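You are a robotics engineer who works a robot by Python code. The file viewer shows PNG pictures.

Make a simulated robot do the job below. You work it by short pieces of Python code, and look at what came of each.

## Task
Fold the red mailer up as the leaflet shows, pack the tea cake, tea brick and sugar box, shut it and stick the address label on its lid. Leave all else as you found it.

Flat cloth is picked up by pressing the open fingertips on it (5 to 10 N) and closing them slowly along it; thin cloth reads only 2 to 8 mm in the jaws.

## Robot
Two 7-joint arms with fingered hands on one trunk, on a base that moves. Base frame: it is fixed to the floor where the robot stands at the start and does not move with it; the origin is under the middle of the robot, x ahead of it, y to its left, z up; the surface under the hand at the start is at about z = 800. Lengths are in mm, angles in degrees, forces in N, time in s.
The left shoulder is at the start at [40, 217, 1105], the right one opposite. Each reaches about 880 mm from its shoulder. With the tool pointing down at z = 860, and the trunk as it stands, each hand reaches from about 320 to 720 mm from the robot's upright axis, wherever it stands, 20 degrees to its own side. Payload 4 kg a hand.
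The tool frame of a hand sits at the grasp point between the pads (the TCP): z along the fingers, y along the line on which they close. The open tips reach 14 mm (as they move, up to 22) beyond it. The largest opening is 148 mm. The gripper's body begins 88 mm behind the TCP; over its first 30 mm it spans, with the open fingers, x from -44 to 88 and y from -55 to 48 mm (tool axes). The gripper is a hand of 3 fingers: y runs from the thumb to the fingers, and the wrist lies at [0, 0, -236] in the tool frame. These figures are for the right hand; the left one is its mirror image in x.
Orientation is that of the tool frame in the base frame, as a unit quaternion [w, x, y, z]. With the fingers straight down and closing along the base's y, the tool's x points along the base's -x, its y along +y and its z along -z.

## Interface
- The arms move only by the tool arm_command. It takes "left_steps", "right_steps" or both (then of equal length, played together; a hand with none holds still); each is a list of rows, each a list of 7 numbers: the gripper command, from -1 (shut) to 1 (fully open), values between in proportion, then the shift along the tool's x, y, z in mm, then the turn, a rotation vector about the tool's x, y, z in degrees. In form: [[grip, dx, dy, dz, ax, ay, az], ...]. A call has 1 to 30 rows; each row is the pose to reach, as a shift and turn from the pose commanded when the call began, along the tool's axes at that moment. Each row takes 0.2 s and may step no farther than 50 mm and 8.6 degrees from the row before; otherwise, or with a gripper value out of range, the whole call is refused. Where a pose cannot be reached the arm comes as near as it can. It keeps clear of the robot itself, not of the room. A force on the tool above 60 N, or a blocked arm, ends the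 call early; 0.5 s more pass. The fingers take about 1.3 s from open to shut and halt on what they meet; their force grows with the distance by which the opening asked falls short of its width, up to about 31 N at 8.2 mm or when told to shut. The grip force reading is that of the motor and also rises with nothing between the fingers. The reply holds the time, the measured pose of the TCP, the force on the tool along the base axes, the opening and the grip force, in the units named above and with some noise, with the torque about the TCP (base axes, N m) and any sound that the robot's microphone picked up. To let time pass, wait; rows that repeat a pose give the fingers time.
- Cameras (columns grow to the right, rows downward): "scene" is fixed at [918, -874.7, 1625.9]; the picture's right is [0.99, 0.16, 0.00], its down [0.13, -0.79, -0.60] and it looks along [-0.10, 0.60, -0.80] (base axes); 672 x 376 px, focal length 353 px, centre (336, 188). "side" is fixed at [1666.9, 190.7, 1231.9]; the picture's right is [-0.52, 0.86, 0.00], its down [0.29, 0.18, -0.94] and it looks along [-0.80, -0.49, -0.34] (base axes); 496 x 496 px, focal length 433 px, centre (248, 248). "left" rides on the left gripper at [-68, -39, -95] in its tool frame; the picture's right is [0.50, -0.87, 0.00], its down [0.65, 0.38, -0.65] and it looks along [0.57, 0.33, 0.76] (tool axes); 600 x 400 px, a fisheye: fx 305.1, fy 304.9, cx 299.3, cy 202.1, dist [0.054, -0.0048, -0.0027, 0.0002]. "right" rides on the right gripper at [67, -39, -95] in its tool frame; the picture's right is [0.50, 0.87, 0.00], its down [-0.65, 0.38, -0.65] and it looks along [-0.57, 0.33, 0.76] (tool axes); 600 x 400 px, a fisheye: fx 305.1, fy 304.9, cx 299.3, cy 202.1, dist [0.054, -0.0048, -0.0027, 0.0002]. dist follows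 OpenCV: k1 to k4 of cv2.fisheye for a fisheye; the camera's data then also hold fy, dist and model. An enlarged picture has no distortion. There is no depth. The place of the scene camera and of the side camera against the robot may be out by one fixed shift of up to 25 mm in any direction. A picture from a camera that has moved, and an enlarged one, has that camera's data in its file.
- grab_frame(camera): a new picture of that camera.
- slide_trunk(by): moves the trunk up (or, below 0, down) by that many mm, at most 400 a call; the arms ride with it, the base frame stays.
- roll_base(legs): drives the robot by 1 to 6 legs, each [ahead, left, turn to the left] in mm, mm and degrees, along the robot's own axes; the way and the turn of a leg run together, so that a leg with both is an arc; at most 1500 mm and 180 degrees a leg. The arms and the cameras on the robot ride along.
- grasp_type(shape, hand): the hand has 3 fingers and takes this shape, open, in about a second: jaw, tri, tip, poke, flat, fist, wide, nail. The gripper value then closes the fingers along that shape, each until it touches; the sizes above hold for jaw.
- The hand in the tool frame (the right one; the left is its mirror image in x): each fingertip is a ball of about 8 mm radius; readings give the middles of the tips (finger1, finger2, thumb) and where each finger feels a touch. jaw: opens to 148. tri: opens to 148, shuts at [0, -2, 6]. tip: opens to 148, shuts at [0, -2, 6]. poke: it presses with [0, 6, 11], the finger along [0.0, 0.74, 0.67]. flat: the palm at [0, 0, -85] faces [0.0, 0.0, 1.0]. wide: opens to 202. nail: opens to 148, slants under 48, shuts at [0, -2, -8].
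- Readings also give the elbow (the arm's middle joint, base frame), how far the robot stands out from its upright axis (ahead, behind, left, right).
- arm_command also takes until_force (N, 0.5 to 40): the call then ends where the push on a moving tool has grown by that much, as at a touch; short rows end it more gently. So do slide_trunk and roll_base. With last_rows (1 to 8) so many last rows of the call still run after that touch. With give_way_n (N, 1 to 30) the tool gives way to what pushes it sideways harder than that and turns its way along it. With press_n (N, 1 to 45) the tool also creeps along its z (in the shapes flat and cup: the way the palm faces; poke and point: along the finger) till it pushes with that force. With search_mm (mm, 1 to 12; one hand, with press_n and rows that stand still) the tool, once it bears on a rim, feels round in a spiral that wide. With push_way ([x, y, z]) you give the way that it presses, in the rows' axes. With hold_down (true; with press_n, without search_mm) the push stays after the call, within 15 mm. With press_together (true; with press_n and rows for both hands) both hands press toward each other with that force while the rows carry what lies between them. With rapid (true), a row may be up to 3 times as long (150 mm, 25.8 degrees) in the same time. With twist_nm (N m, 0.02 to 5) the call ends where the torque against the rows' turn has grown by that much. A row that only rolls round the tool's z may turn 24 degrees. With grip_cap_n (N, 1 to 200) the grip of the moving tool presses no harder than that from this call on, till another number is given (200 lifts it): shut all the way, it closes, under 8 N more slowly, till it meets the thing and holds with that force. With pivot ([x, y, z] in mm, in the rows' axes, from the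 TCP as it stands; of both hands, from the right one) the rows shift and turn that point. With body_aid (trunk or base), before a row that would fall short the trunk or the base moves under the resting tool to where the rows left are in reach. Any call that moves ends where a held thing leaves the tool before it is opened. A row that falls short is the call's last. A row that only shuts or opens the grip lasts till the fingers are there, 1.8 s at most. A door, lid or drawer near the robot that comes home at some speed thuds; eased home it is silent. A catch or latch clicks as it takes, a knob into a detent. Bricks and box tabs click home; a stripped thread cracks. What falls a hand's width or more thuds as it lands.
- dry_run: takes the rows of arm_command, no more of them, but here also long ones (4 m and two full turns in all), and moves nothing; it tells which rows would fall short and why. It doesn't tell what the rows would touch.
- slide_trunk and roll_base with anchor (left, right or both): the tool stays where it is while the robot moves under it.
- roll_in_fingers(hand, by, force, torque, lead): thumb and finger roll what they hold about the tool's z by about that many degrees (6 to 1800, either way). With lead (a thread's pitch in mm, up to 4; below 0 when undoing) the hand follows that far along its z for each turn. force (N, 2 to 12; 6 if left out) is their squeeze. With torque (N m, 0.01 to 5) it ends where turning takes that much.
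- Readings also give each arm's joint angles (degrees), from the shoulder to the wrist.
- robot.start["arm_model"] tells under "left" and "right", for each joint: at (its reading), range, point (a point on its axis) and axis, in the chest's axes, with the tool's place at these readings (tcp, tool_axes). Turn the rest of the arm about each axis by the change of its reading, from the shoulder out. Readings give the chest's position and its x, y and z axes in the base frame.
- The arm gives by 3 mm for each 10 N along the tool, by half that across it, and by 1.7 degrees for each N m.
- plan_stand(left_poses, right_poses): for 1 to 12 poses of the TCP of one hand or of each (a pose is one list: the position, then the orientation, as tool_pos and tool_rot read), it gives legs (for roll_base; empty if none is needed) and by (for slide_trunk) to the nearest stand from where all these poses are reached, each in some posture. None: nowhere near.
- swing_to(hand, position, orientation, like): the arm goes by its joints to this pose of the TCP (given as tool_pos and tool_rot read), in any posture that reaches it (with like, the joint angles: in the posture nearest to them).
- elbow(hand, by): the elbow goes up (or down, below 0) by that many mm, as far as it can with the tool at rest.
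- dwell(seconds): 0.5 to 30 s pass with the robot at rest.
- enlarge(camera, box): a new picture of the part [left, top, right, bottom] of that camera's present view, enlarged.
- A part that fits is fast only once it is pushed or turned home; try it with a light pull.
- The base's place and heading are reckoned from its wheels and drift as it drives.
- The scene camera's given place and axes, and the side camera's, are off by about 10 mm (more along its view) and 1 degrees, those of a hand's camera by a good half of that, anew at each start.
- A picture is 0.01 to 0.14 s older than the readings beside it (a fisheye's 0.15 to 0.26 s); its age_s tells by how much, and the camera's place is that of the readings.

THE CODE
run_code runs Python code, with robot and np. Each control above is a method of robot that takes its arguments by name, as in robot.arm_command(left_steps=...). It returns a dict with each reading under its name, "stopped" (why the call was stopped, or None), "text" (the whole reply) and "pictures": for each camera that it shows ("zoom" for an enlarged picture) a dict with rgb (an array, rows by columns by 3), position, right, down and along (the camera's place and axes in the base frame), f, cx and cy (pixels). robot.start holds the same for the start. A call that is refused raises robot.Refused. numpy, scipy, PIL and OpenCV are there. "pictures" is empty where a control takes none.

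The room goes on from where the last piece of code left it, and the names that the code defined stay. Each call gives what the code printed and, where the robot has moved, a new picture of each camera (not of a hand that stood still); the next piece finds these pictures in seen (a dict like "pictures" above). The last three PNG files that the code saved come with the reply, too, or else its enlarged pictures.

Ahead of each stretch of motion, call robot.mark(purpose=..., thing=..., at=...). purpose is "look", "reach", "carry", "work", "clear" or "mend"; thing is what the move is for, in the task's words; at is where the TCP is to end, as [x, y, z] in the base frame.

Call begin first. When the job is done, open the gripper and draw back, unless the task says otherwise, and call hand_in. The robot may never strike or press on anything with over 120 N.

Request:
begin()

```text
The code runs in /workdir/runs/start0.
clock: 0.0
left_tool_pos: [499.8, 68.6, 1056.0]
left_tool_rot: [0.0, -0.001, 1.0, 0.001]
left_wrist_force: [0.6, 0.1, 0.4]
left_wrist_torque: [0.0, -0.03, 0.0]
left_width: 147.6
left_gripper_force: 0.1
left_shape: jaw
left_fingertips: [[-70.6, 40.4, 6.9], [71.0, 41.5, 5.9], [0.0, -81.8, 6.3]]
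left_joint angles: [116.5, 19.8, -96.1, 86.4, -104.3, 116.1, -62.5]
left_elbow: [359.4, 310.3, 1261.8]
right_tool_pos: [380.5, -243.3, 1023.8]
right_tool_rot: [0.0, 0.0, 1.0, 0.001]
right_wrist_force: [0.2, 0.2, -1.4]
right_wrist_torque: [-0.01, -0.02, 0.03]
right_width: 147.7
right_gripper_force: 0.0
right_shape: jaw
right_fingertips: [[70.7, 41.1, 6.3], [-71.6, 41.1, 6.6], [-0.4, -81.4, 5.5]]
right_joint angles: [101.0, 51.7, -71.3, 122.0, -122.9, 140.0, 111.0]
right_elbow: [279.7, -485.2, 1161.4]
trunk travel left (down, up): [-275.0, 231.0]
robot x, y, heading: [-0.2, -0.9, -0.2]
stands out: [595.0, 276.0, 379.0, 558.0]
chest position: [4.4, -1.1, 1104.0]
chest axes: [[1.0, 0.0, -0.0045], [0.0, 1.0, 0.0009], [0.0045, -0.0009, 1.0]]
at 0 s; pictures: scene, right, left, side
```

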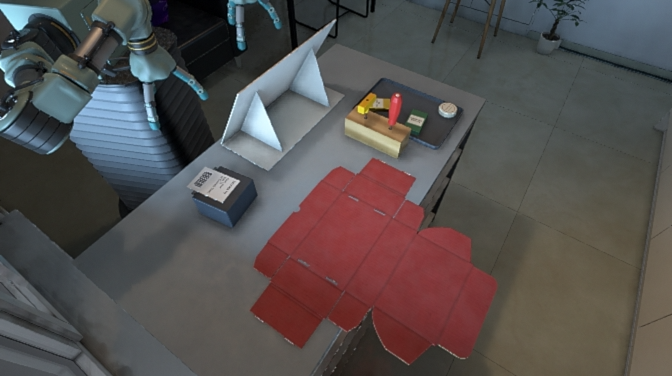

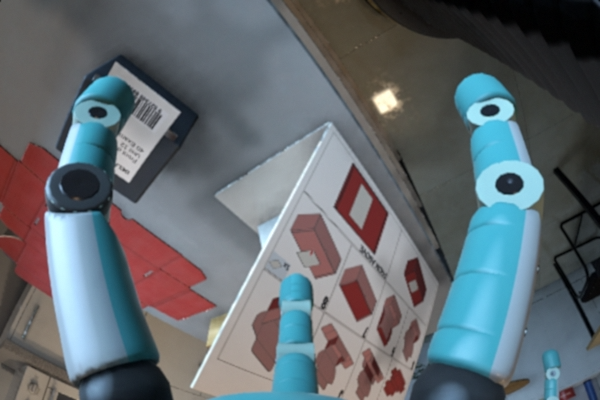

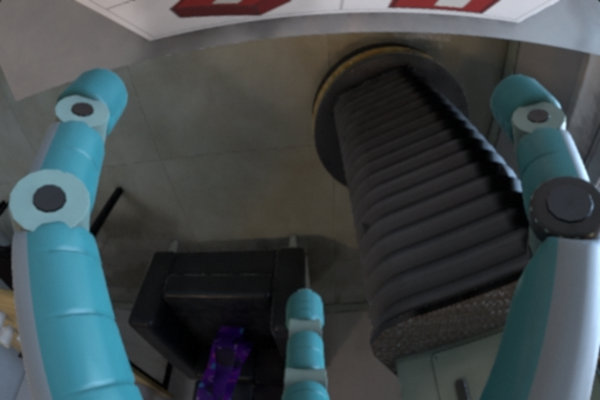

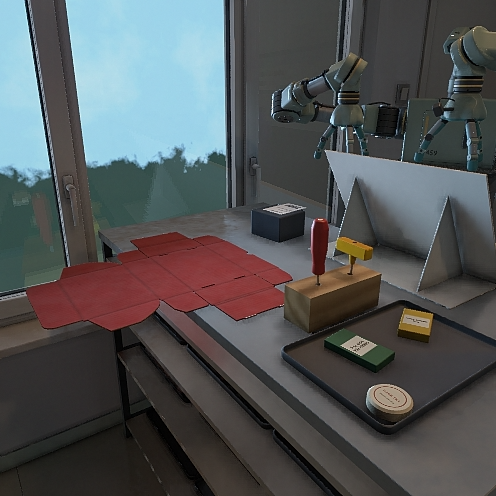

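```python
print(robot.start.keys())
print(robot.start['text'] if 'text' in robot.start else '')
for k,v in robot.start['pictures'].items():
    print(k,{a:(b if a!='rgb' else b.shape) for a,b in v.items()})
print(robot.start['arm_model'])
r=robot.enlarge(camera='right',box=[190,110,450,400])
r=robot.enlarge(camera='scene',box=[230,140,520,376])
r=robot.enlarge(camera='side',box=[0,190,330,380])
```

```text
dict_keys(['stopped', 'text', 'clock', 'left_tool_pos', 'left_tool_rot', 'left_wrist_force', 'left_wrist_torque', 'left_width', 'left_gripper_force', 'left_shape', 'left_fingertips', 'left_joint angles', 'left_elbow', 'right_tool_pos', 'right_tool_rot', 'right_wrist_force', 'right_wrist_torque', 'right_width', 'right_gripper_force', 'right_shape', 'right_fingertips', 'right_joint angles', 'right_elbow', 'trunk travel left (down, up)', 'robot x, y, heading', 'stands out', 'chest position', 'chest axes', 'pictures', 'arm_model'])
clock: 0.0
left_tool_pos: [499.8, 68.6, 1056.0]
left_tool_rot: [0.0, -0.001, 1.0, 0.001]
left_wrist_force: [0.6, 0.1, 0.4]
left_wrist_torque: [0.0, -0.03, 0.0]
left_width: 147.6
left_gripper_force: 0.1
left_shape: jaw
left_fingertips: [[-70.6, 40.4, 6.9], [71.0, 41.5, 5.9], [0.0, -81.8, 6.3]]
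left_joint angles: [116.5, 19.8, -96.1, 86.4, -104.3, 116.1, -62.5]
left_elbow: [359.4, 310.3, 1261.8]
right_tool_pos: [380.5, -243.3, 1023.8]
right_tool_rot: [0.0, 0.0, 1.0, 0.001]
right_wrist_force: [0.2, 0.2, -1.4]
right_wrist_torque: [-0.01, -0.02, 0.03]
right_width: 147.7
right_gripper_force: 0.0
right_shape: jaw
right_fingertips: [[70.7, 41.1, 6.3], [-71.6, 41.1, 6.6], [-0.4, -81.4, 5.5]]
right_joint angles: [101.0, 51.7, -71.3, 122.0, -122.9, 140.0, 111.0]
right_elbow: [279.7, -485.2, 1161.4]
trunk travel left (down, up): [-275.0, 231.0]
robot x, y, heading: [-0.2, -0.9, -0.2]
stands out: [595.0, 276.0, 379.0, 558.0]
chest position: [4.4, -1.1, 1104.0]
chest axes: [[1.0, 0.0, -0.0045], [0.0, 1.0, 0.0009], [0.0045, -0.0009, 1.0]]
scene {'position': array([ 918. , -874.7, 1625.9]), 'right': array([0.9874, 0.158 , 0.    ]), 'down': array([ 0.126 , -0.7875, -0.6033]), 'along': array([-0.0953,  0.5958, -0.7975]), 'f': 353.1, 'cx': 336.0, 'cy': 188.0, 'age_s': 0.109, 'rgb': (376, 672, 3)}
right {'position': array([ 313.3, -282.8, 1119. ]), 'right': array([-0.5006,  0.8657,  0.    ]), 'down': array([0.6554, 0.379 , 0.6532]), 'along': array([ 0.5656,  0.3269, -0.7571]), 'f': 305.1, 'cx': 299.3, 'cy': 202.1, 'fy': 304.9, 'dist': array([ 0.054 , -0.0048, -0.0027,  0.0002]), 'model': 'fisheye', 'age_s': 0.192, 'rgb': (400, 600, 3)}
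left {'position': array([ 567.5,   30.5, 1150.6]), 'right': array([-4.997e-01, -8.662e-01, -5.000e-04]), 'down': array([-0.6546,  0.3772,  0.6551]), 'along': array([-0.5672,  0.3277, -0.7555]), 'f': 305.1, 'cx': 299.3, 'cy': 202.1, 'fy': 304.9, 'dist': array([ 0.054 , -0.0048, -0.0027,  0.0002]), 'model': 'fisheye', 'age_s': 0.184, 'rgb': (400, 600, 3)}
side {'position': array([1666.9,  190.7, 1231.9]), 'right': array([-0.5174,  0.8557,  0.    ]), 'down': array([ 0.2941,  0.1778, -0.9391]), 'along': array([-0.8036, -0.4859, -0.3437]), 'f': 433.2, 'cx': 248.0, 'cy': 248.0, 'age_s': 0.117, 'rgb': (496, 496, 3)}
{'left': {'at': [116.47, 19.83, -96.15, 86.36, -104.31, 116.09, -62.49], 'range': [[-66.0, 170.0], [-23.0, 147.0], [-147.0, 147.0], [2.0, 144.0], [-164.0, 164.0], [-164.0, 164.0], [-172.0, 172.0]], 'point': [[35.1, 147.4, 0.8], [35.1, 217.6, 0.8], [127.1, 254.8, 47.1], [352.5, 313.5, 156.9], [412.7, 244.5, 176.9], [488.7, 72.2, 192.7], [489.1, 72.2, 137.7]], 'axis': [[0.0, -1.0, 0.0009], [-0.4497, 0.0008, 0.8932], [-0.8402, -0.3396, -0.4227], [0.4146, 0.0999, -0.9045], [-0.402, 0.9118, -0.0836], [0.3951, 0.7689, 0.5027], [-0.008, 0.0009, 1.0]], 'slides': [False, False, False, False, False, False, False], 'tcp': [490.6, 72.0, -43.0], 'tool_axes': [[-1.0, -0.0011, -0.008], [-0.0011, 1.0, -0.0009], [0.008, -0.0009, -1.0]]}, 'right': {'at': [101.01, 51.73, -71.27, 122.03, -122.88, 139.97, 111.0], 'range': [[-66.0, 170.0], [-23.0, 147.0], [-147.0, 147.0], [2.0, 144.0], [-164.0, 164.0], [-164.0, 164.0], [-172.0, 172.0]], 'point': [[35.1, -145.4, 1.1], [35.1, -215.5, 1.2], [101.6, -301.5, 14.5], [276.9, -484.6, 59.4], [324.6, -414.0, 98.8], [370.5, -241.4, 160.2], [371.0, -241.4, 105.2]], 'axis': [[0.0, -1.0, 0.0009], [0.1953, -0.0009, -0.9807], [0.6074, -0.785, 0.1217], [-0.4323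, -0.1981, 0.8797], [0.2429, 0.9139, 0.3251], [-0.3068, 0.8079, -0.5033], [0.0078, -0.0008, -1.0]], 'slides': [False, False, False, False, False, False, False], 'tcp': [372.4, -241.6, -75.5], 'tool_axes': [[-1.0, -0.0004, -0.0078], [-0.0004, 1.0, -0.0008], [0.0078, -0.0008, -1.0]]}}
at 0 s; pictures: 002_zoom.png, 003_zoom.png, 004_zoom.png
```

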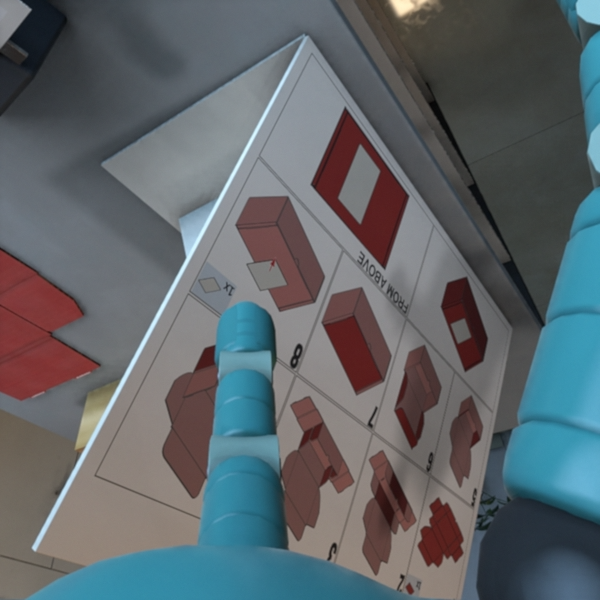

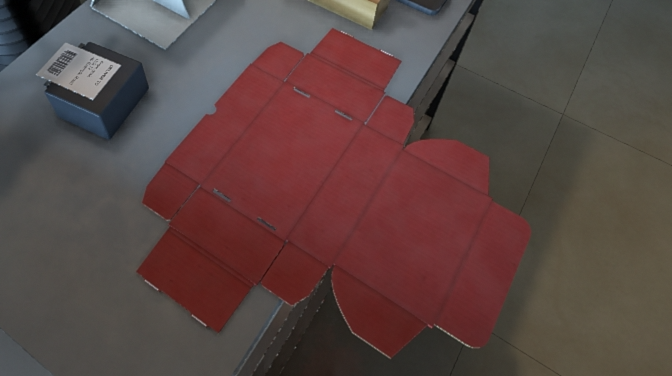

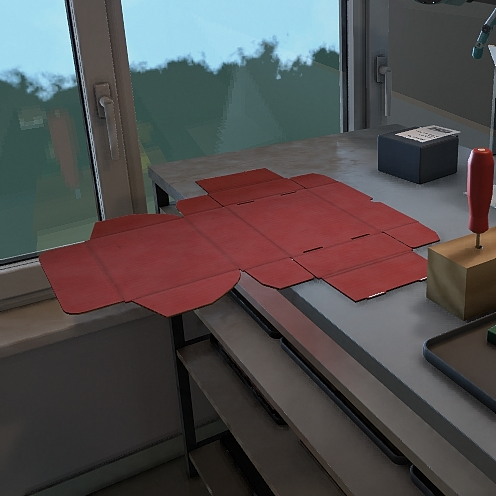

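```python
import numpy as np, cv2
from PIL import Image
from scipy.spatial.transform import Rotation as Rot
np.set_printoptions(precision=1,suppress=True,linewidth=160)
def save(name,img):
    Image.fromarray(np.ascontiguousarray(img)).save(name)
def ray(cam,u,v):
    x=(u-cam['cx'])/cam['f']; y=(v-cam['cy'])/cam.get('fy',cam['f'])
    if cam.get('model')=='fisheye':
        td=np.hypot(x,y); k=cam['dist']; t=td
        for i in range(20):
            t=td/(1+k[0]*t**2+k[1]*t**4+k[2]*t**6+k[3]*t**8)
        s=np.sin(t)/td if td>1e-9 else 1
        d=np.array([x*s,y*s,np.cos(t)])
    else: d=np.array([x,y,1.])
    w=d[0]*np.array(cam['right'])+d[1]*np.array(cam['down'])+d[2]*np.array(cam['along'])
    return w/np.linalg.norm(w)
def proj(cam,P):
    P=np.asarray(P,float); d=P-np.array(cam['position'])
    X=d@np.array(cam['right']);Y=d@np.array(cam['down']);Z=d@np.array(cam['along'])
    if cam.get('model')=='fisheye':
        r=np.hypot(X,Y); t=np.arctan2(r,Z); k=cam['dist']
        td=t*(1+k[0]*t**2+k[1]*t**4+k[2]*t**6+k[3]*t**8)
        s=td/np.maximum(r,1e-9)
        return np.stack([cam['cx']+cam['f']*X*s,cam['cy']+cam.get('fy',cam['f'])*Y*s],-1)
    return np.stack([cam['cx']+cam['f']*X/Z,cam['cy']+cam.get('fy',cam['f'])*Y/Z],-1)
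def onz(cam,u,v,z):
    d=ray(cam,u,v); p=np.array(cam['position']); return p+d*(z-p[2])/d[2]
def tri(obs):
    A=np.zeros((3,3));b=np.zeros(3)
    for cam,u,v in obs:
        d=ray(cam,u,v);M=np.eye(3)-np.outer(d,d);A+=M;b+=M@np.array(cam['position'])
    P=np.linalg.solve(A,b)
    res=[np.linalg.norm(np.cross(P-np.array(c['position']),ray(c,u,v))) for c,u,v in obs]
    return P,np.array(res)
def zoom(camera,box):
    r=robot.enlarge(camera=camera,box=box); return r['pictures']['zoom']
S0=robot.start['pictures']
z1=zoom('right',[190,110,450,400])
print({k:v for k,v in z1.items() if k!='rgb'},z1['rgb'].shape)
za=zoom('right',[290,115,420,260])
zb=zoom('right',[240,200,390,340])
zc=zoom('right',[320,250,450,400])
```

```text
{'position': array([ 313.3, -282.8, 1119. ]), 'right': array([-0.5,  0.9,  0. ]), 'down': array([0.7, 0.4, 0.7]), 'along': array([ 0.6,  0.3, -0.8]), 'f': 527.1, 'cx': 250.7, 'cy': 175.7, 'age_s': 0.192} (600, 600, 3)
at 0 s; pictures: 006_zoom.png, 007_zoom.png, 008_zoom.png
```

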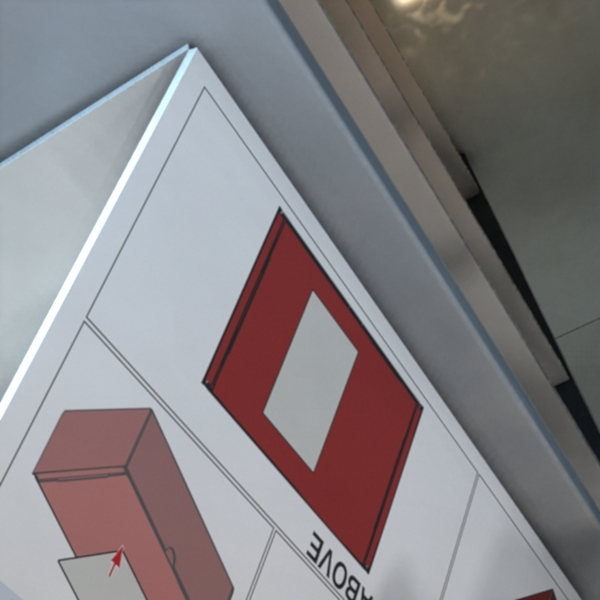

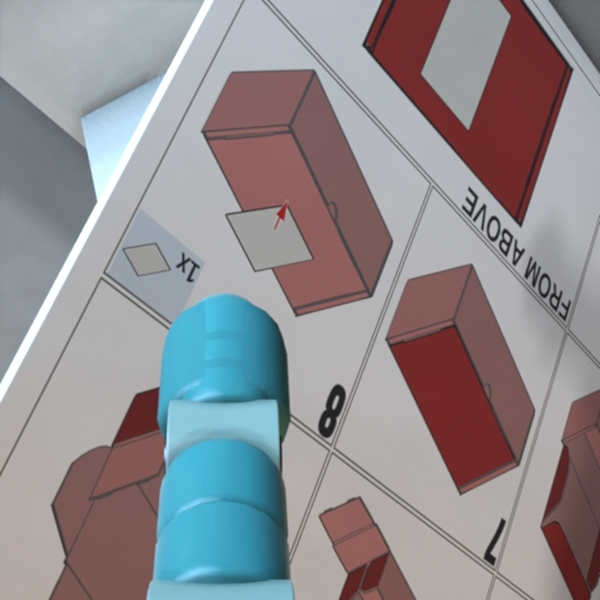

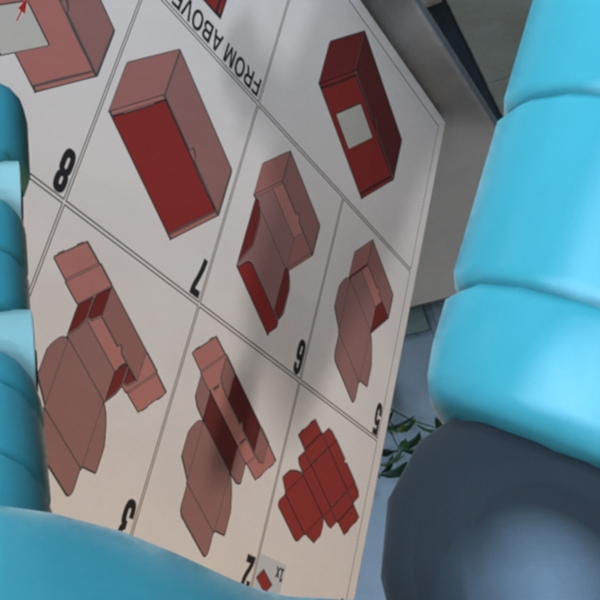

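```python
# leaflet plane from corners
A=onz(z1,305,35,803); B=onz(z1,512,328,803)
print(A,B,np.linalg.norm(A-B))
for nm,(u,v) in dict(a=(222,143),b=(335,22),c=(237,92),d=(268,170),e=(344,95)).items():
    print(nm,onz(S0['scene'],u,v,803))
T,res=tri([(z1,35,550),(S0['scene'],237,92),(S0['side'],325,152)]);print(T,res)
e1=(A-B)/np.linalg.norm(A-B); e2=T-A; e2-=e1*(e2@e1); H=np.linalg.norm(e2); e2/=H
W=np.linalg.norm(A-B);print(W,H,e1*100,e2*100)
sc=3.2
xs,ys=np.meshgrid(np.arange(-10,W+10,1/sc),np.arange(H+10,-10,-1/sc))
P=B+xs[...,None]*e1+ys[...,None]*e2
zs=[z1]
for x0 in (190,260,330,380):
    for y0 in (110,180,250,300):
        zs.append(zoom('right',[x0,y0,x0+100,y0+100]))
out=np.zeros(P.shape[:2]+(3,),np.uint8)
for z in zs:
    uv=proj(z,P).astype(np.float32)
    m=(uv[...,0]>3)&(uv[...,0]<596)&(uv[...,1]>3)&(uv[...,1]<596)
    im=cv2.remap(z['rgb'],uv[...,0],uv[...,1],cv2.INTER_CUBIC)
    out[m]=im[m]
save('leaf.png',out);print(out.shape)
```

```text
[ 428.3 -176.   803. ] [595.1 198.4 803. ] 409.8521098347176
a [ 426.8 -138.   803. ]
b [666.1 671.5 803. ]
c [390.1 119.8 803. ]
d [ 604.7 -224.8  803. ]
e [781.3 164.9 803. ]
[ 569.4 -229.4 1073.4] [15.3 14.3  7. ]
409.8521098347176 309.52208327605257 [-40.7 -91.4   0. ] [ 44.4 -19.8  87.4]
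(1055, 1376, 3)
at 0 s; pictures: leaf.png
```

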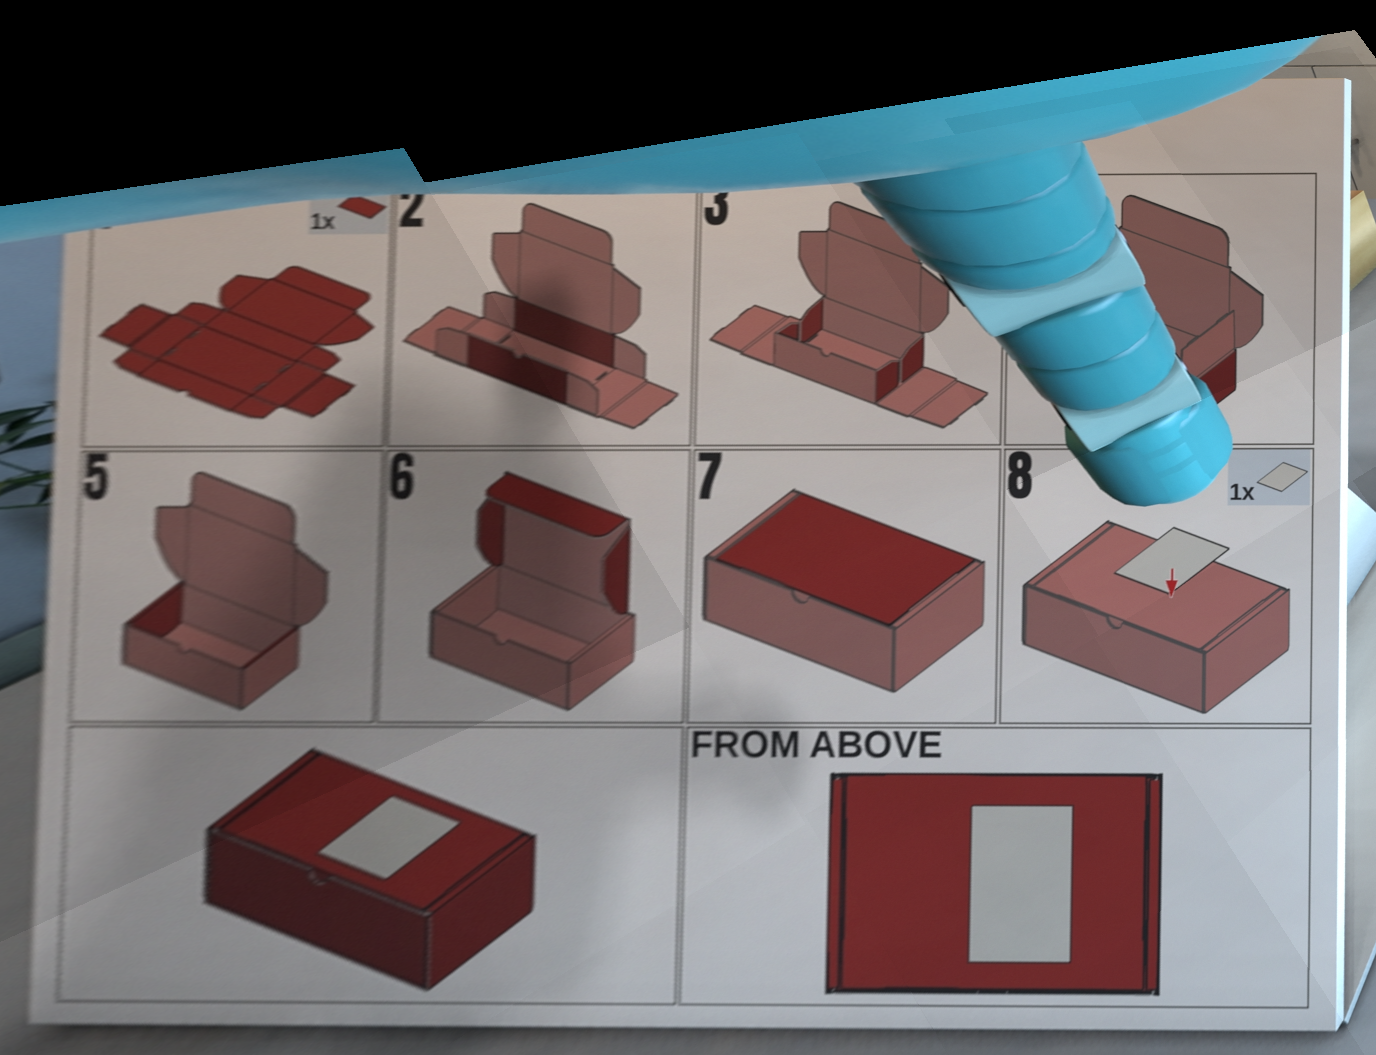

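```python
def mosaic(camera,boxes):
    return [zoom(camera,b) for b in boxes]
def ortho(zs,x0,x1,y0,y1,z,sc=2.0):
    # top view: image right = -y, image up = +x
    ys,xs=np.meshgrid(np.arange(y1,y0,-1/sc),np.arange(x1,x0,-1/sc))
    P=np.stack([xs,ys,np.full_like(xs,z)],-1)
    out=np.zeros(P.shape[:2]+(3,),np.uint8)
    for c in zs:
        uv=proj(c,P).astype(np.float32); h,w=c['rgb'].shape[:2]
        m=(uv[...,0]>2)&(uv[...,0]<w-3)&(uv[...,1]>2)&(uv[...,1]<h-3)&((P-c['position'])@c['along']>0)
        im=cv2.remap(c['rgb'],uv[...,0],uv[...,1],cv2.INTER_CUBIC); out[m]=im[m]
    return out
def grid(out,x0,x1,y0,y1,sc=2.0,step=50):
    o=out.copy()
    for x in np.arange(np.ceil(x0/step)*step,x1,step):
        v=int((x1-x)*sc); cv2.line(o,(0,v),(12,v),(255,255,0),1); cv2.putText(o,str(int(x)),(14,v+4),0,0.4,(255,255,0),1)
        for y in np.arange(np.ceil(y0/step)*step,y1,step):
            u=int((y1-y)*sc); cv2.circle(o,(u,v),1,(255,255,0),-1)
    for y in np.arange(np.ceil(y0/step)*step,y1,step):
        u=int((y1-y)*sc); cv2.line(o,(u,0),(u,12),(255,255,0),1); cv2.putText(o,str(int(y)),(u-14,24),0,0.4,(255,255,0),1)
    return o
ZS0=[S0['scene']]+mosaic('scene',[[x,y,x+140,y+78] for x in (160,280,380) for y in (60,125,190,250,298)])
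ZD0=[S0['side']]+mosaic('side',[[x,y,x+110,y+110] for x in (0,100,200,300,386) for y in (190,290,370)])
ext=(350,1300,-750,450)
save('o1.png',grid(ortho(ZS0,*ext,802,1.1),*ext,1.1))
save('o2.png',grid(ortho(ZD0,*ext,802,1.1),*ext,1.1))
```

```text
at 0 s; pictures: o1.png, o2.png
```

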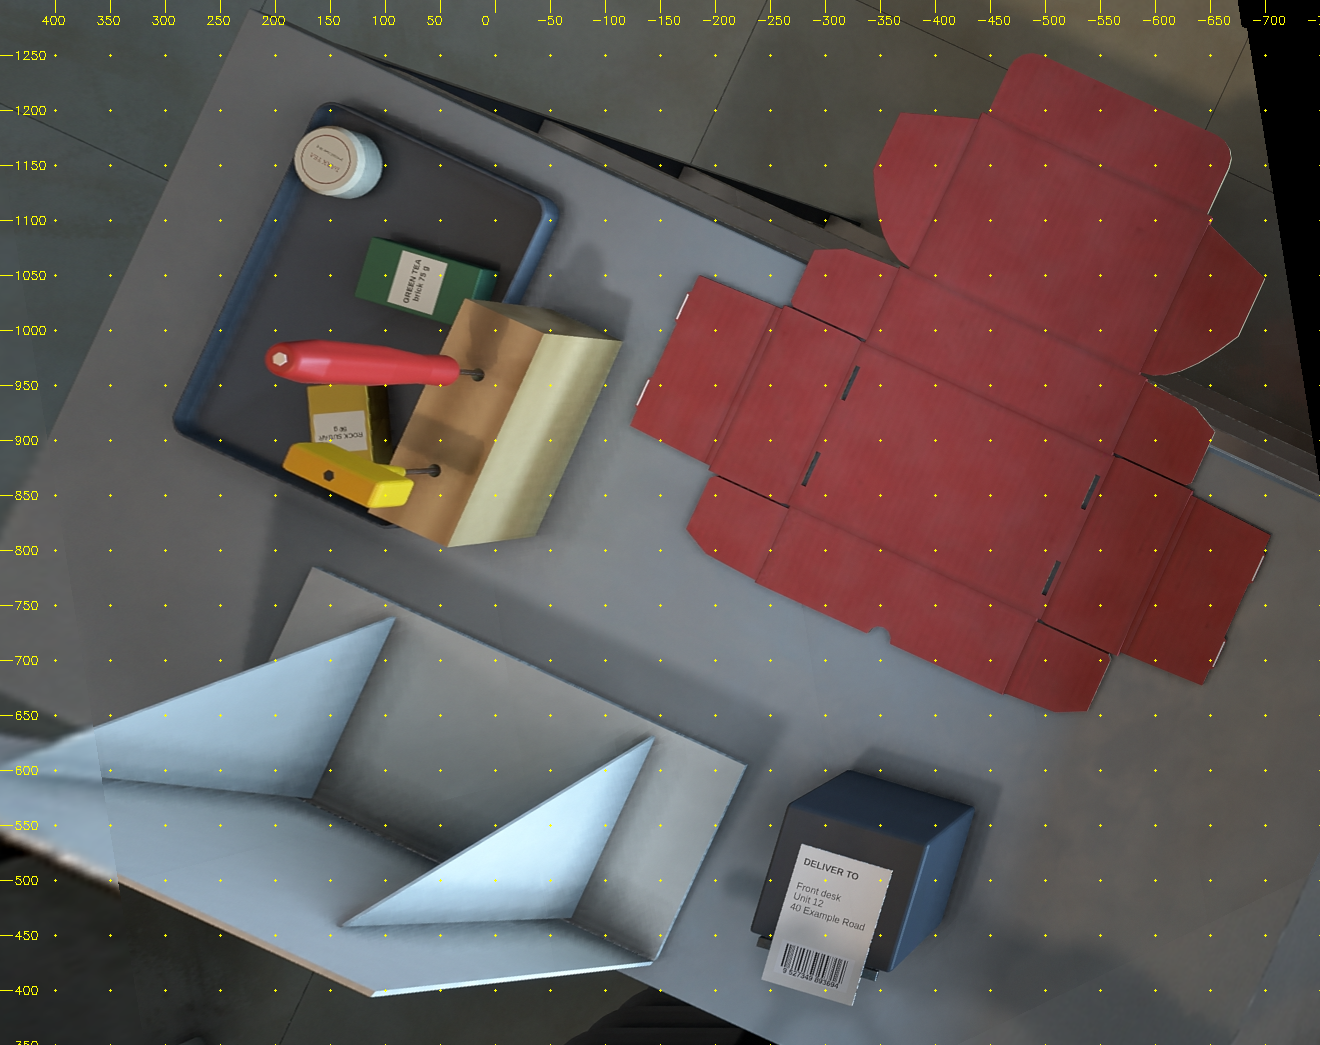

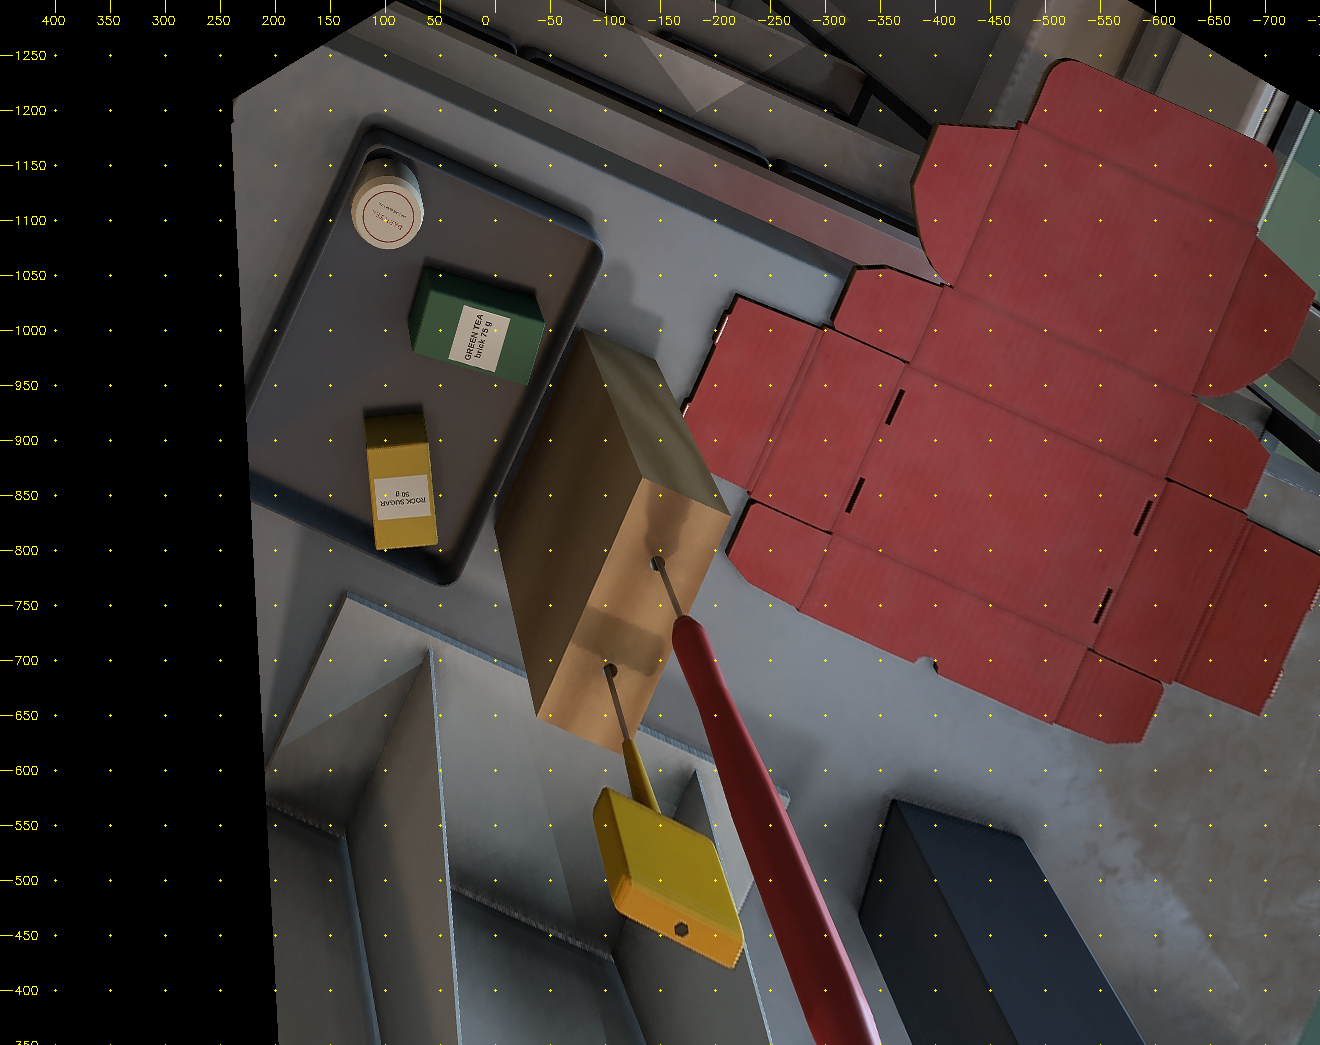

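```python
ZS1=[S0['scene']]+mosaic('scene',[[x,y,x+224,y+125] for x in (0,150,300,448) for y in (0,125,250)])
ext=(-100,1500,-1200,600)
save('o1.png',grid(ortho(ZS1,*ext,802,0.7),*ext,0.7,100))
ZR=[S0['right']]
ext2=(100,1100,-900,100)
save('o2.png',grid(ortho(ZR,*ext2,802,1.0),*ext2,1.0,50))
ext3=(-700,900,-900,900)
save('o3.png',grid(ortho([S0['left']],*ext3,0,0.6),*ext3,0.6,100))
```

```text
at 0 s; pictures: o1.png, o2.png, o3.png
```

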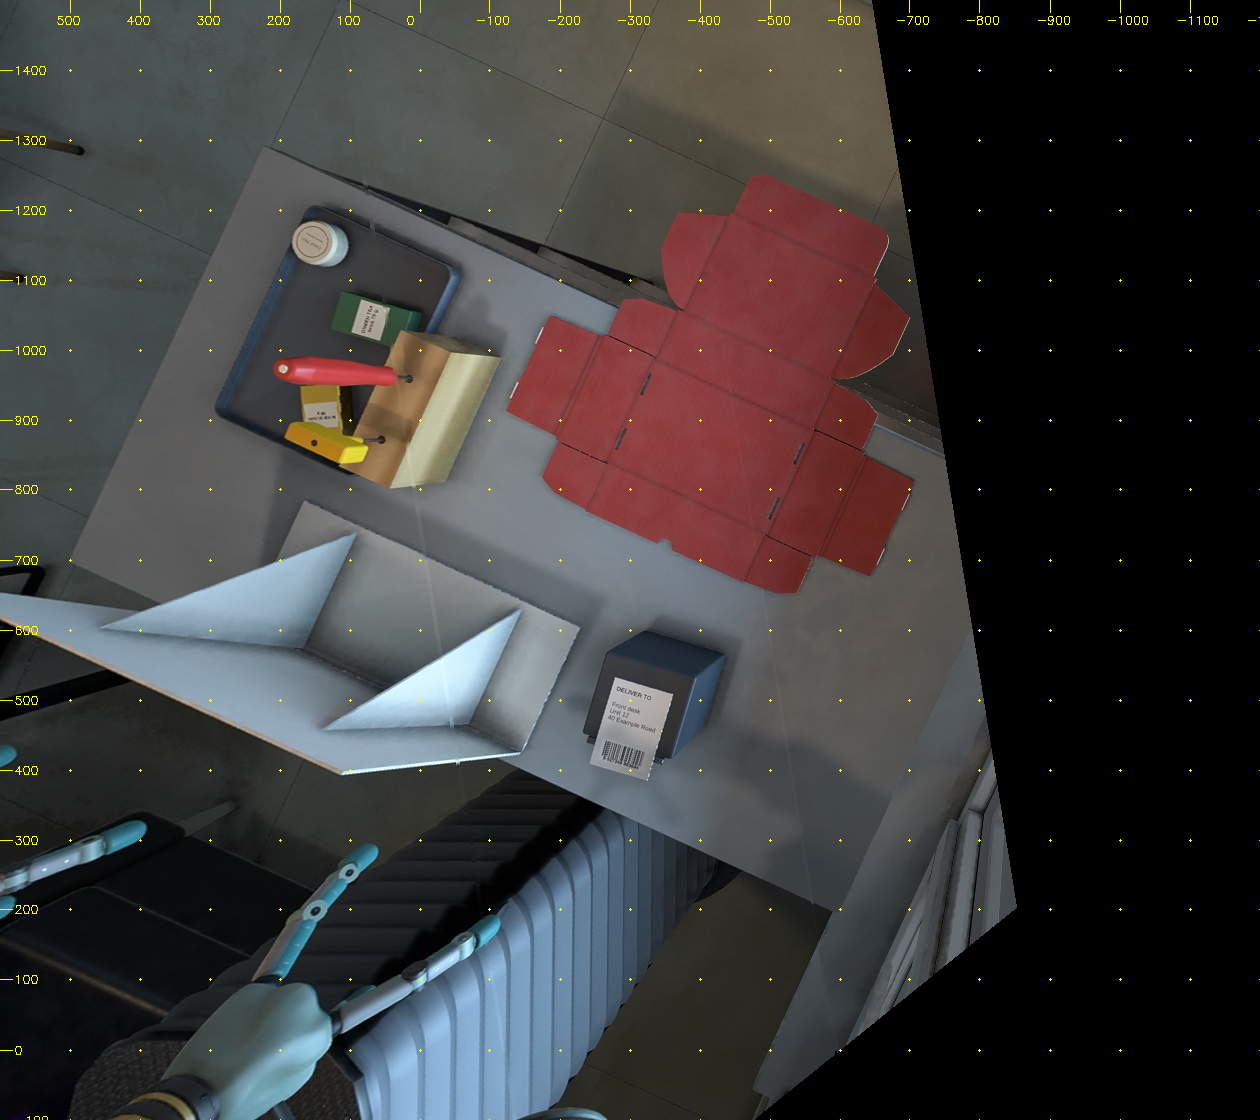

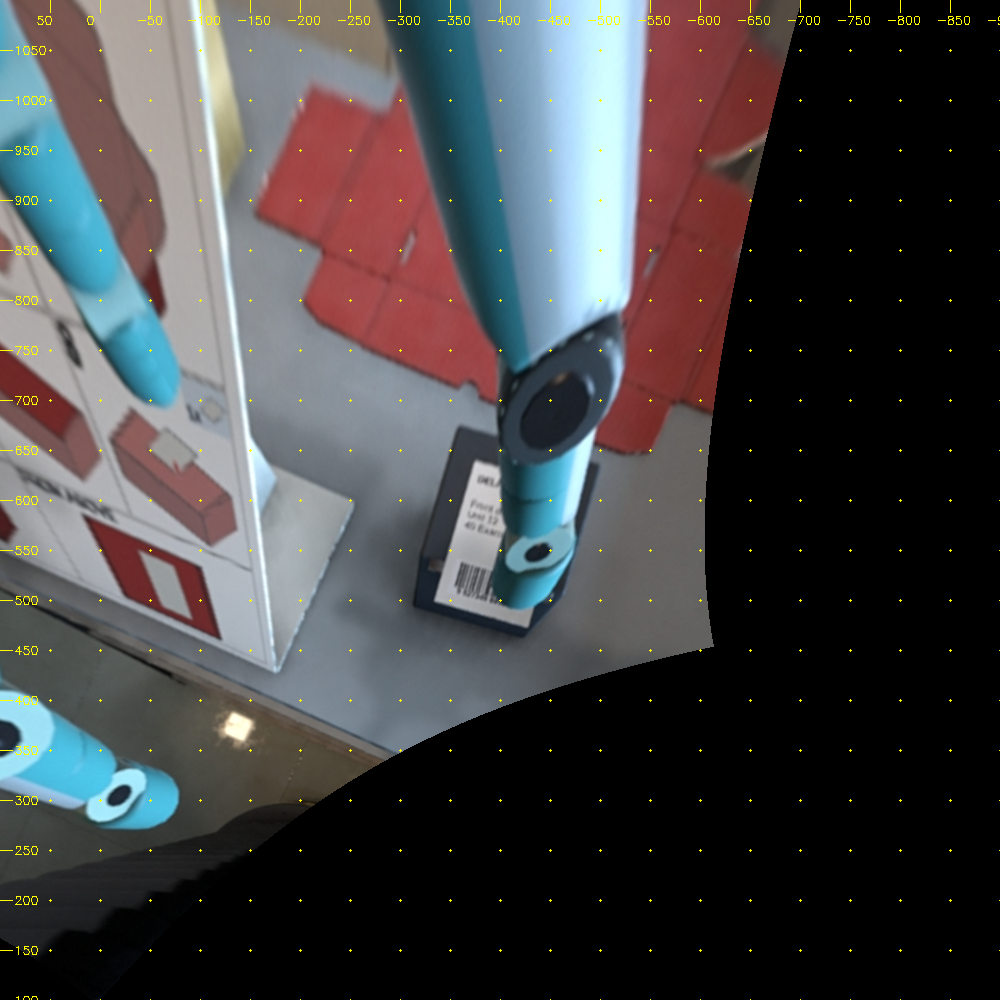

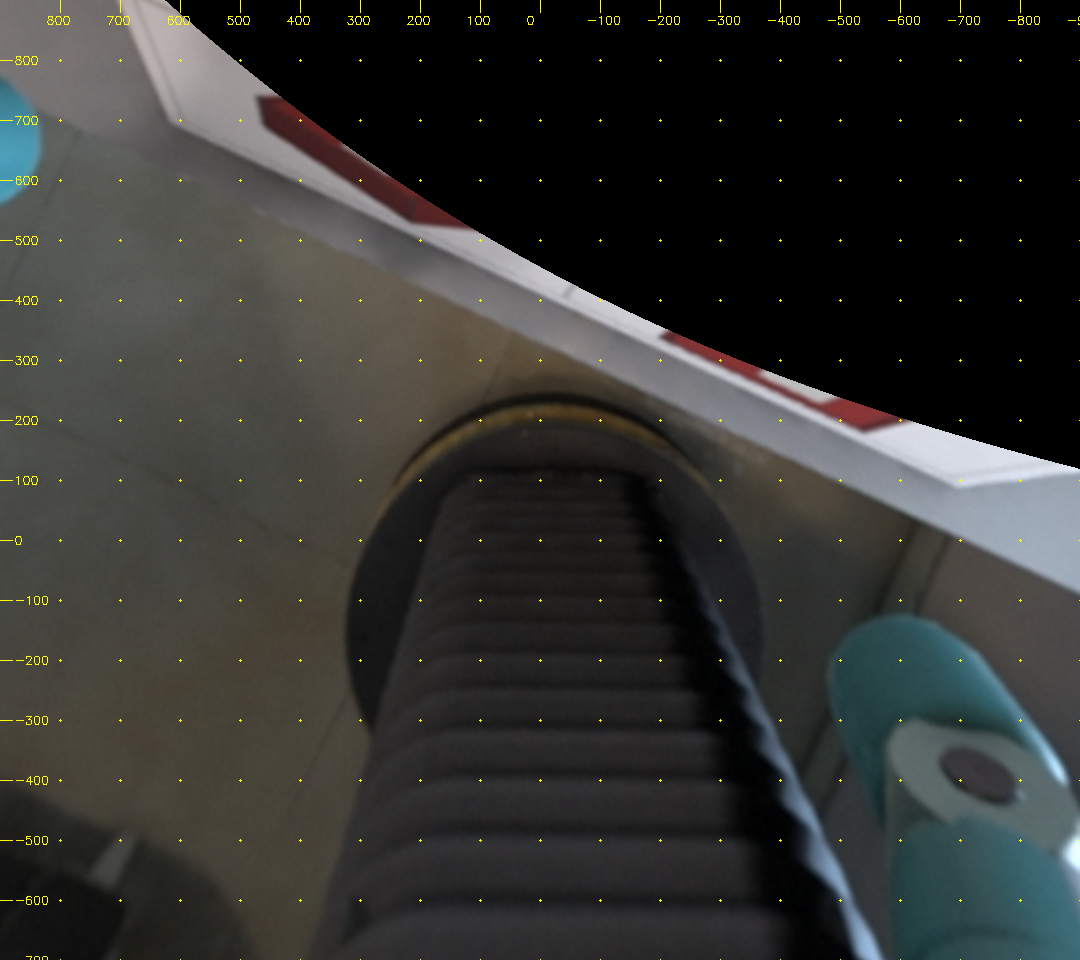

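```python
ext=(-600,2800,-1400,2400)
save('o1.png',grid(ortho(ZS1,*ext,0,0.33),*ext,0.33,200))
za=zoom('scene',[230,0,470,134])
zb=zoom('side',[80,280,330,496])
save('o2.png',za['rgb']);save('o3.png',zb['rgb'])
```

```text
at 0 s; pictures: o1.png, o2.png, o3.png
```

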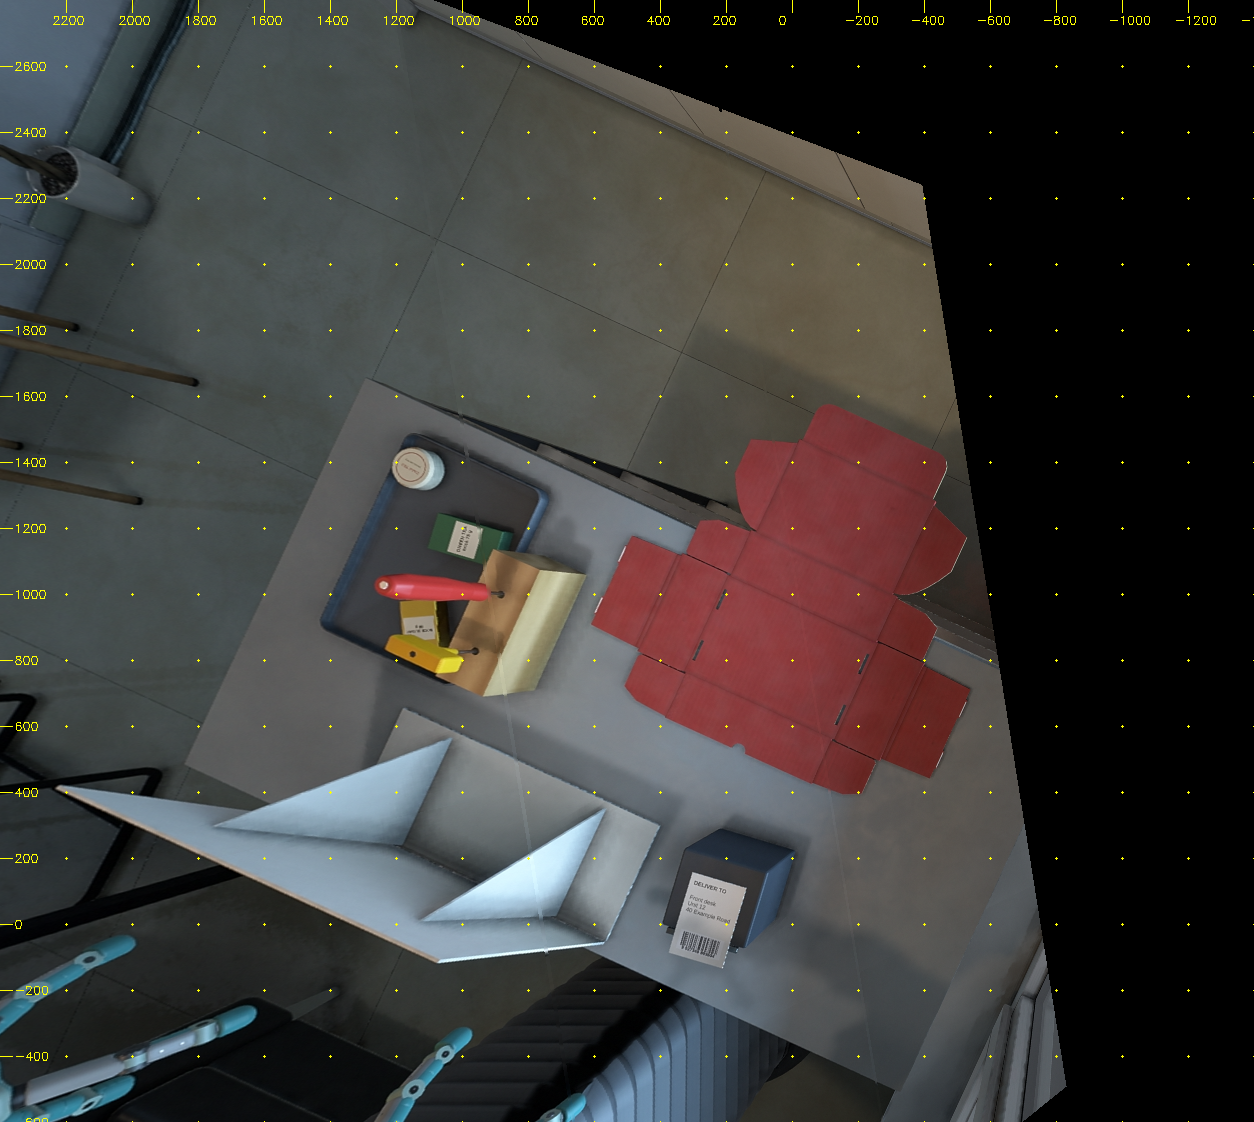

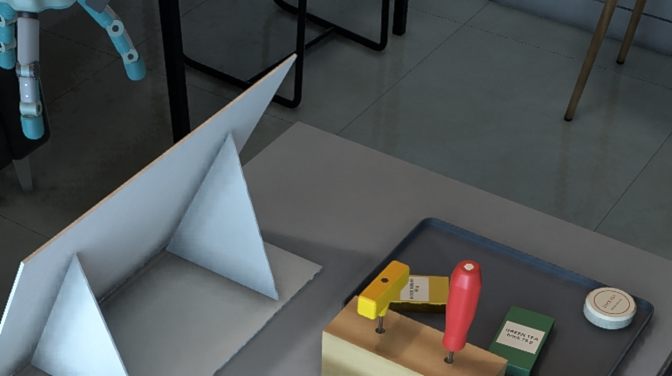

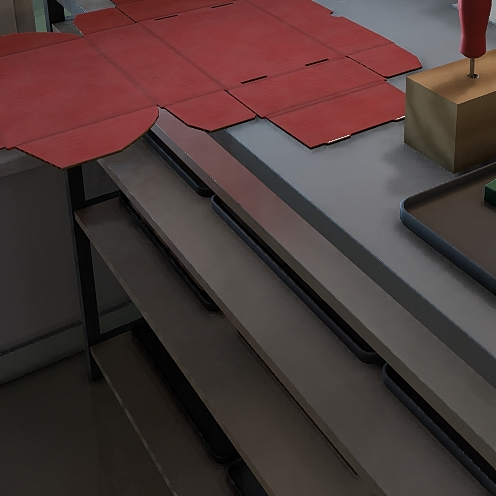

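```python
za=zoom('side',[210,250,295,335])
zb=zoom('scene',[240,255,360,355])
zc=zoom('side',[100,215,200,315])
```

```text
at 0 s; pictures: 069_zoom.png, 070_zoom.png, 071_zoom.png
```

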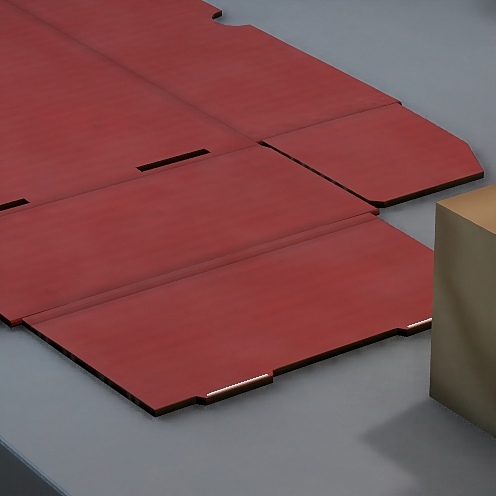

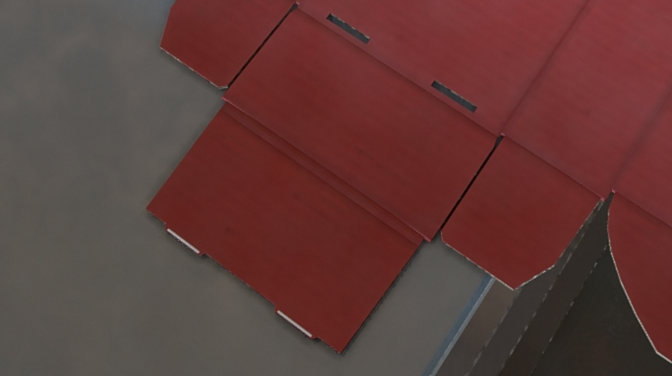

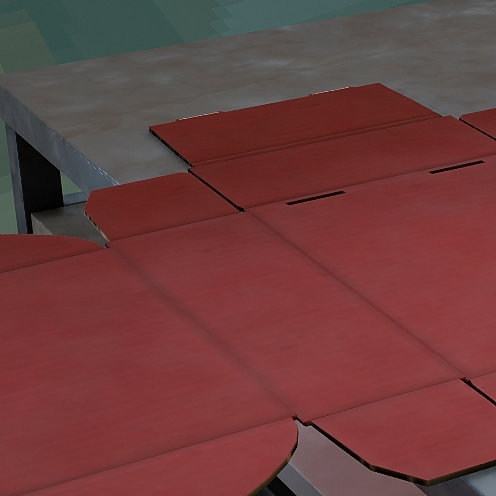

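```python
za=zoom('side',[238,180,322,264])
zb=zoom('scene',[165,155,280,235])
zc=zoom('side',[260,40,400,180])
```

```text
at 0 s; pictures: 072_zoom.png, 073_zoom.png, 074_zoom.png
```

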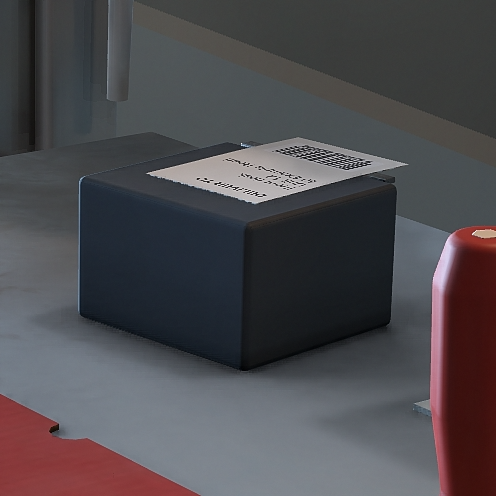

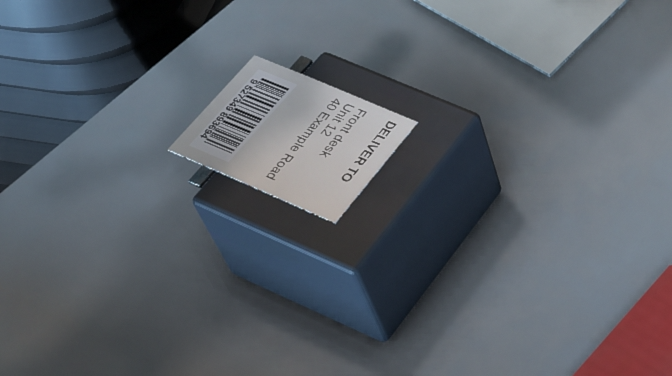

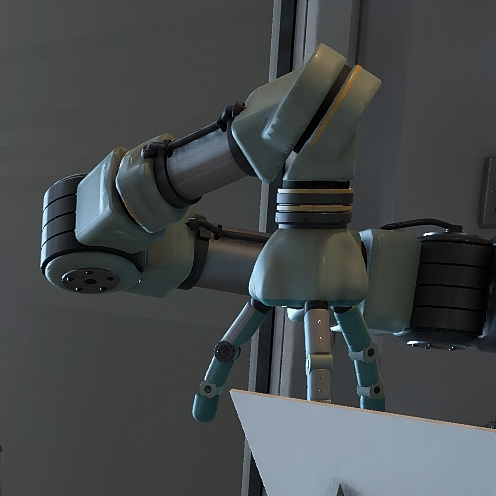

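```python
def orthoF(zs,O,ang,a0,a1,b0,b1,z,sc=2.0,step=20,dots=True):
    # frame: a (image right) = R(ang)*(0,-1), b (image up) = R(ang)*(1,0)
    t=np.radians(ang); eb=np.array([np.cos(t),np.sin(t),0]); ea=np.array([np.sin(t),-np.cos(t),0])
    aa,bb=np.meshgrid(a0+np.arange(int((a1-a0)*sc))/sc,b1-np.arange(int((b1-b0)*sc))/sc)
    P=np.array([O[0],O[1],z])+aa[...,None]*ea+bb[...,None]*eb
    out=np.zeros(P.shape[:2]+(3,),np.uint8)
    for c in zs:
        uv=proj(c,P).astype(np.float32); h,w=c['rgb'].shape[:2]
        m=(uv[...,0]>2)&(uv[...,0]<w-3)&(uv[...,1]>2)&(uv[...,1]<h-3)
        if c.get('model')!='fisheye': m&=((P-c['position'])@c['along']>0)
        im=cv2.remap(c['rgb'],uv[...,0],uv[...,1],cv2.INTER_CUBIC); out[m]=im[m]
    o=out
    for b in np.arange(np.ceil(b0/step)*step,b1,step):
        v=int(round((b1-b)*sc)); cv2.putText(o,str(int(b)),(2,v+4),0,0.38,(255,255,0),1)
        if dots:
            for a in np.arange(np.ceil(a0/step)*step,a1,step):
                u=int(round((a-a0)*sc))
                if 0<=v<o.shape[0] and 0<=u<o.shape[1]: o[v,u]=(255,255,0)
    for a in np.arange(np.ceil(a0/step)*step,a1,step):
        u=int(round((a-a0)*sc)); cv2.putText(o,str(int(a)),(u-12,12),0,0.38,(255,255,0),1)
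    return o
def gam(im,g=0.7): return (255*(im/255.)**g).astype(np.uint8)
save('o1.png',gam(orthoF(ZS0,(863,-413),-24.5,-320,320,-180,420,803,2.0)))
save('o2.png',gam(orthoF(ZD0,(840,-457),-24.5,-320,320,-180,420,803,2.0)))
```

```text
at 0 s; pictures: o1.png, o2.png
```

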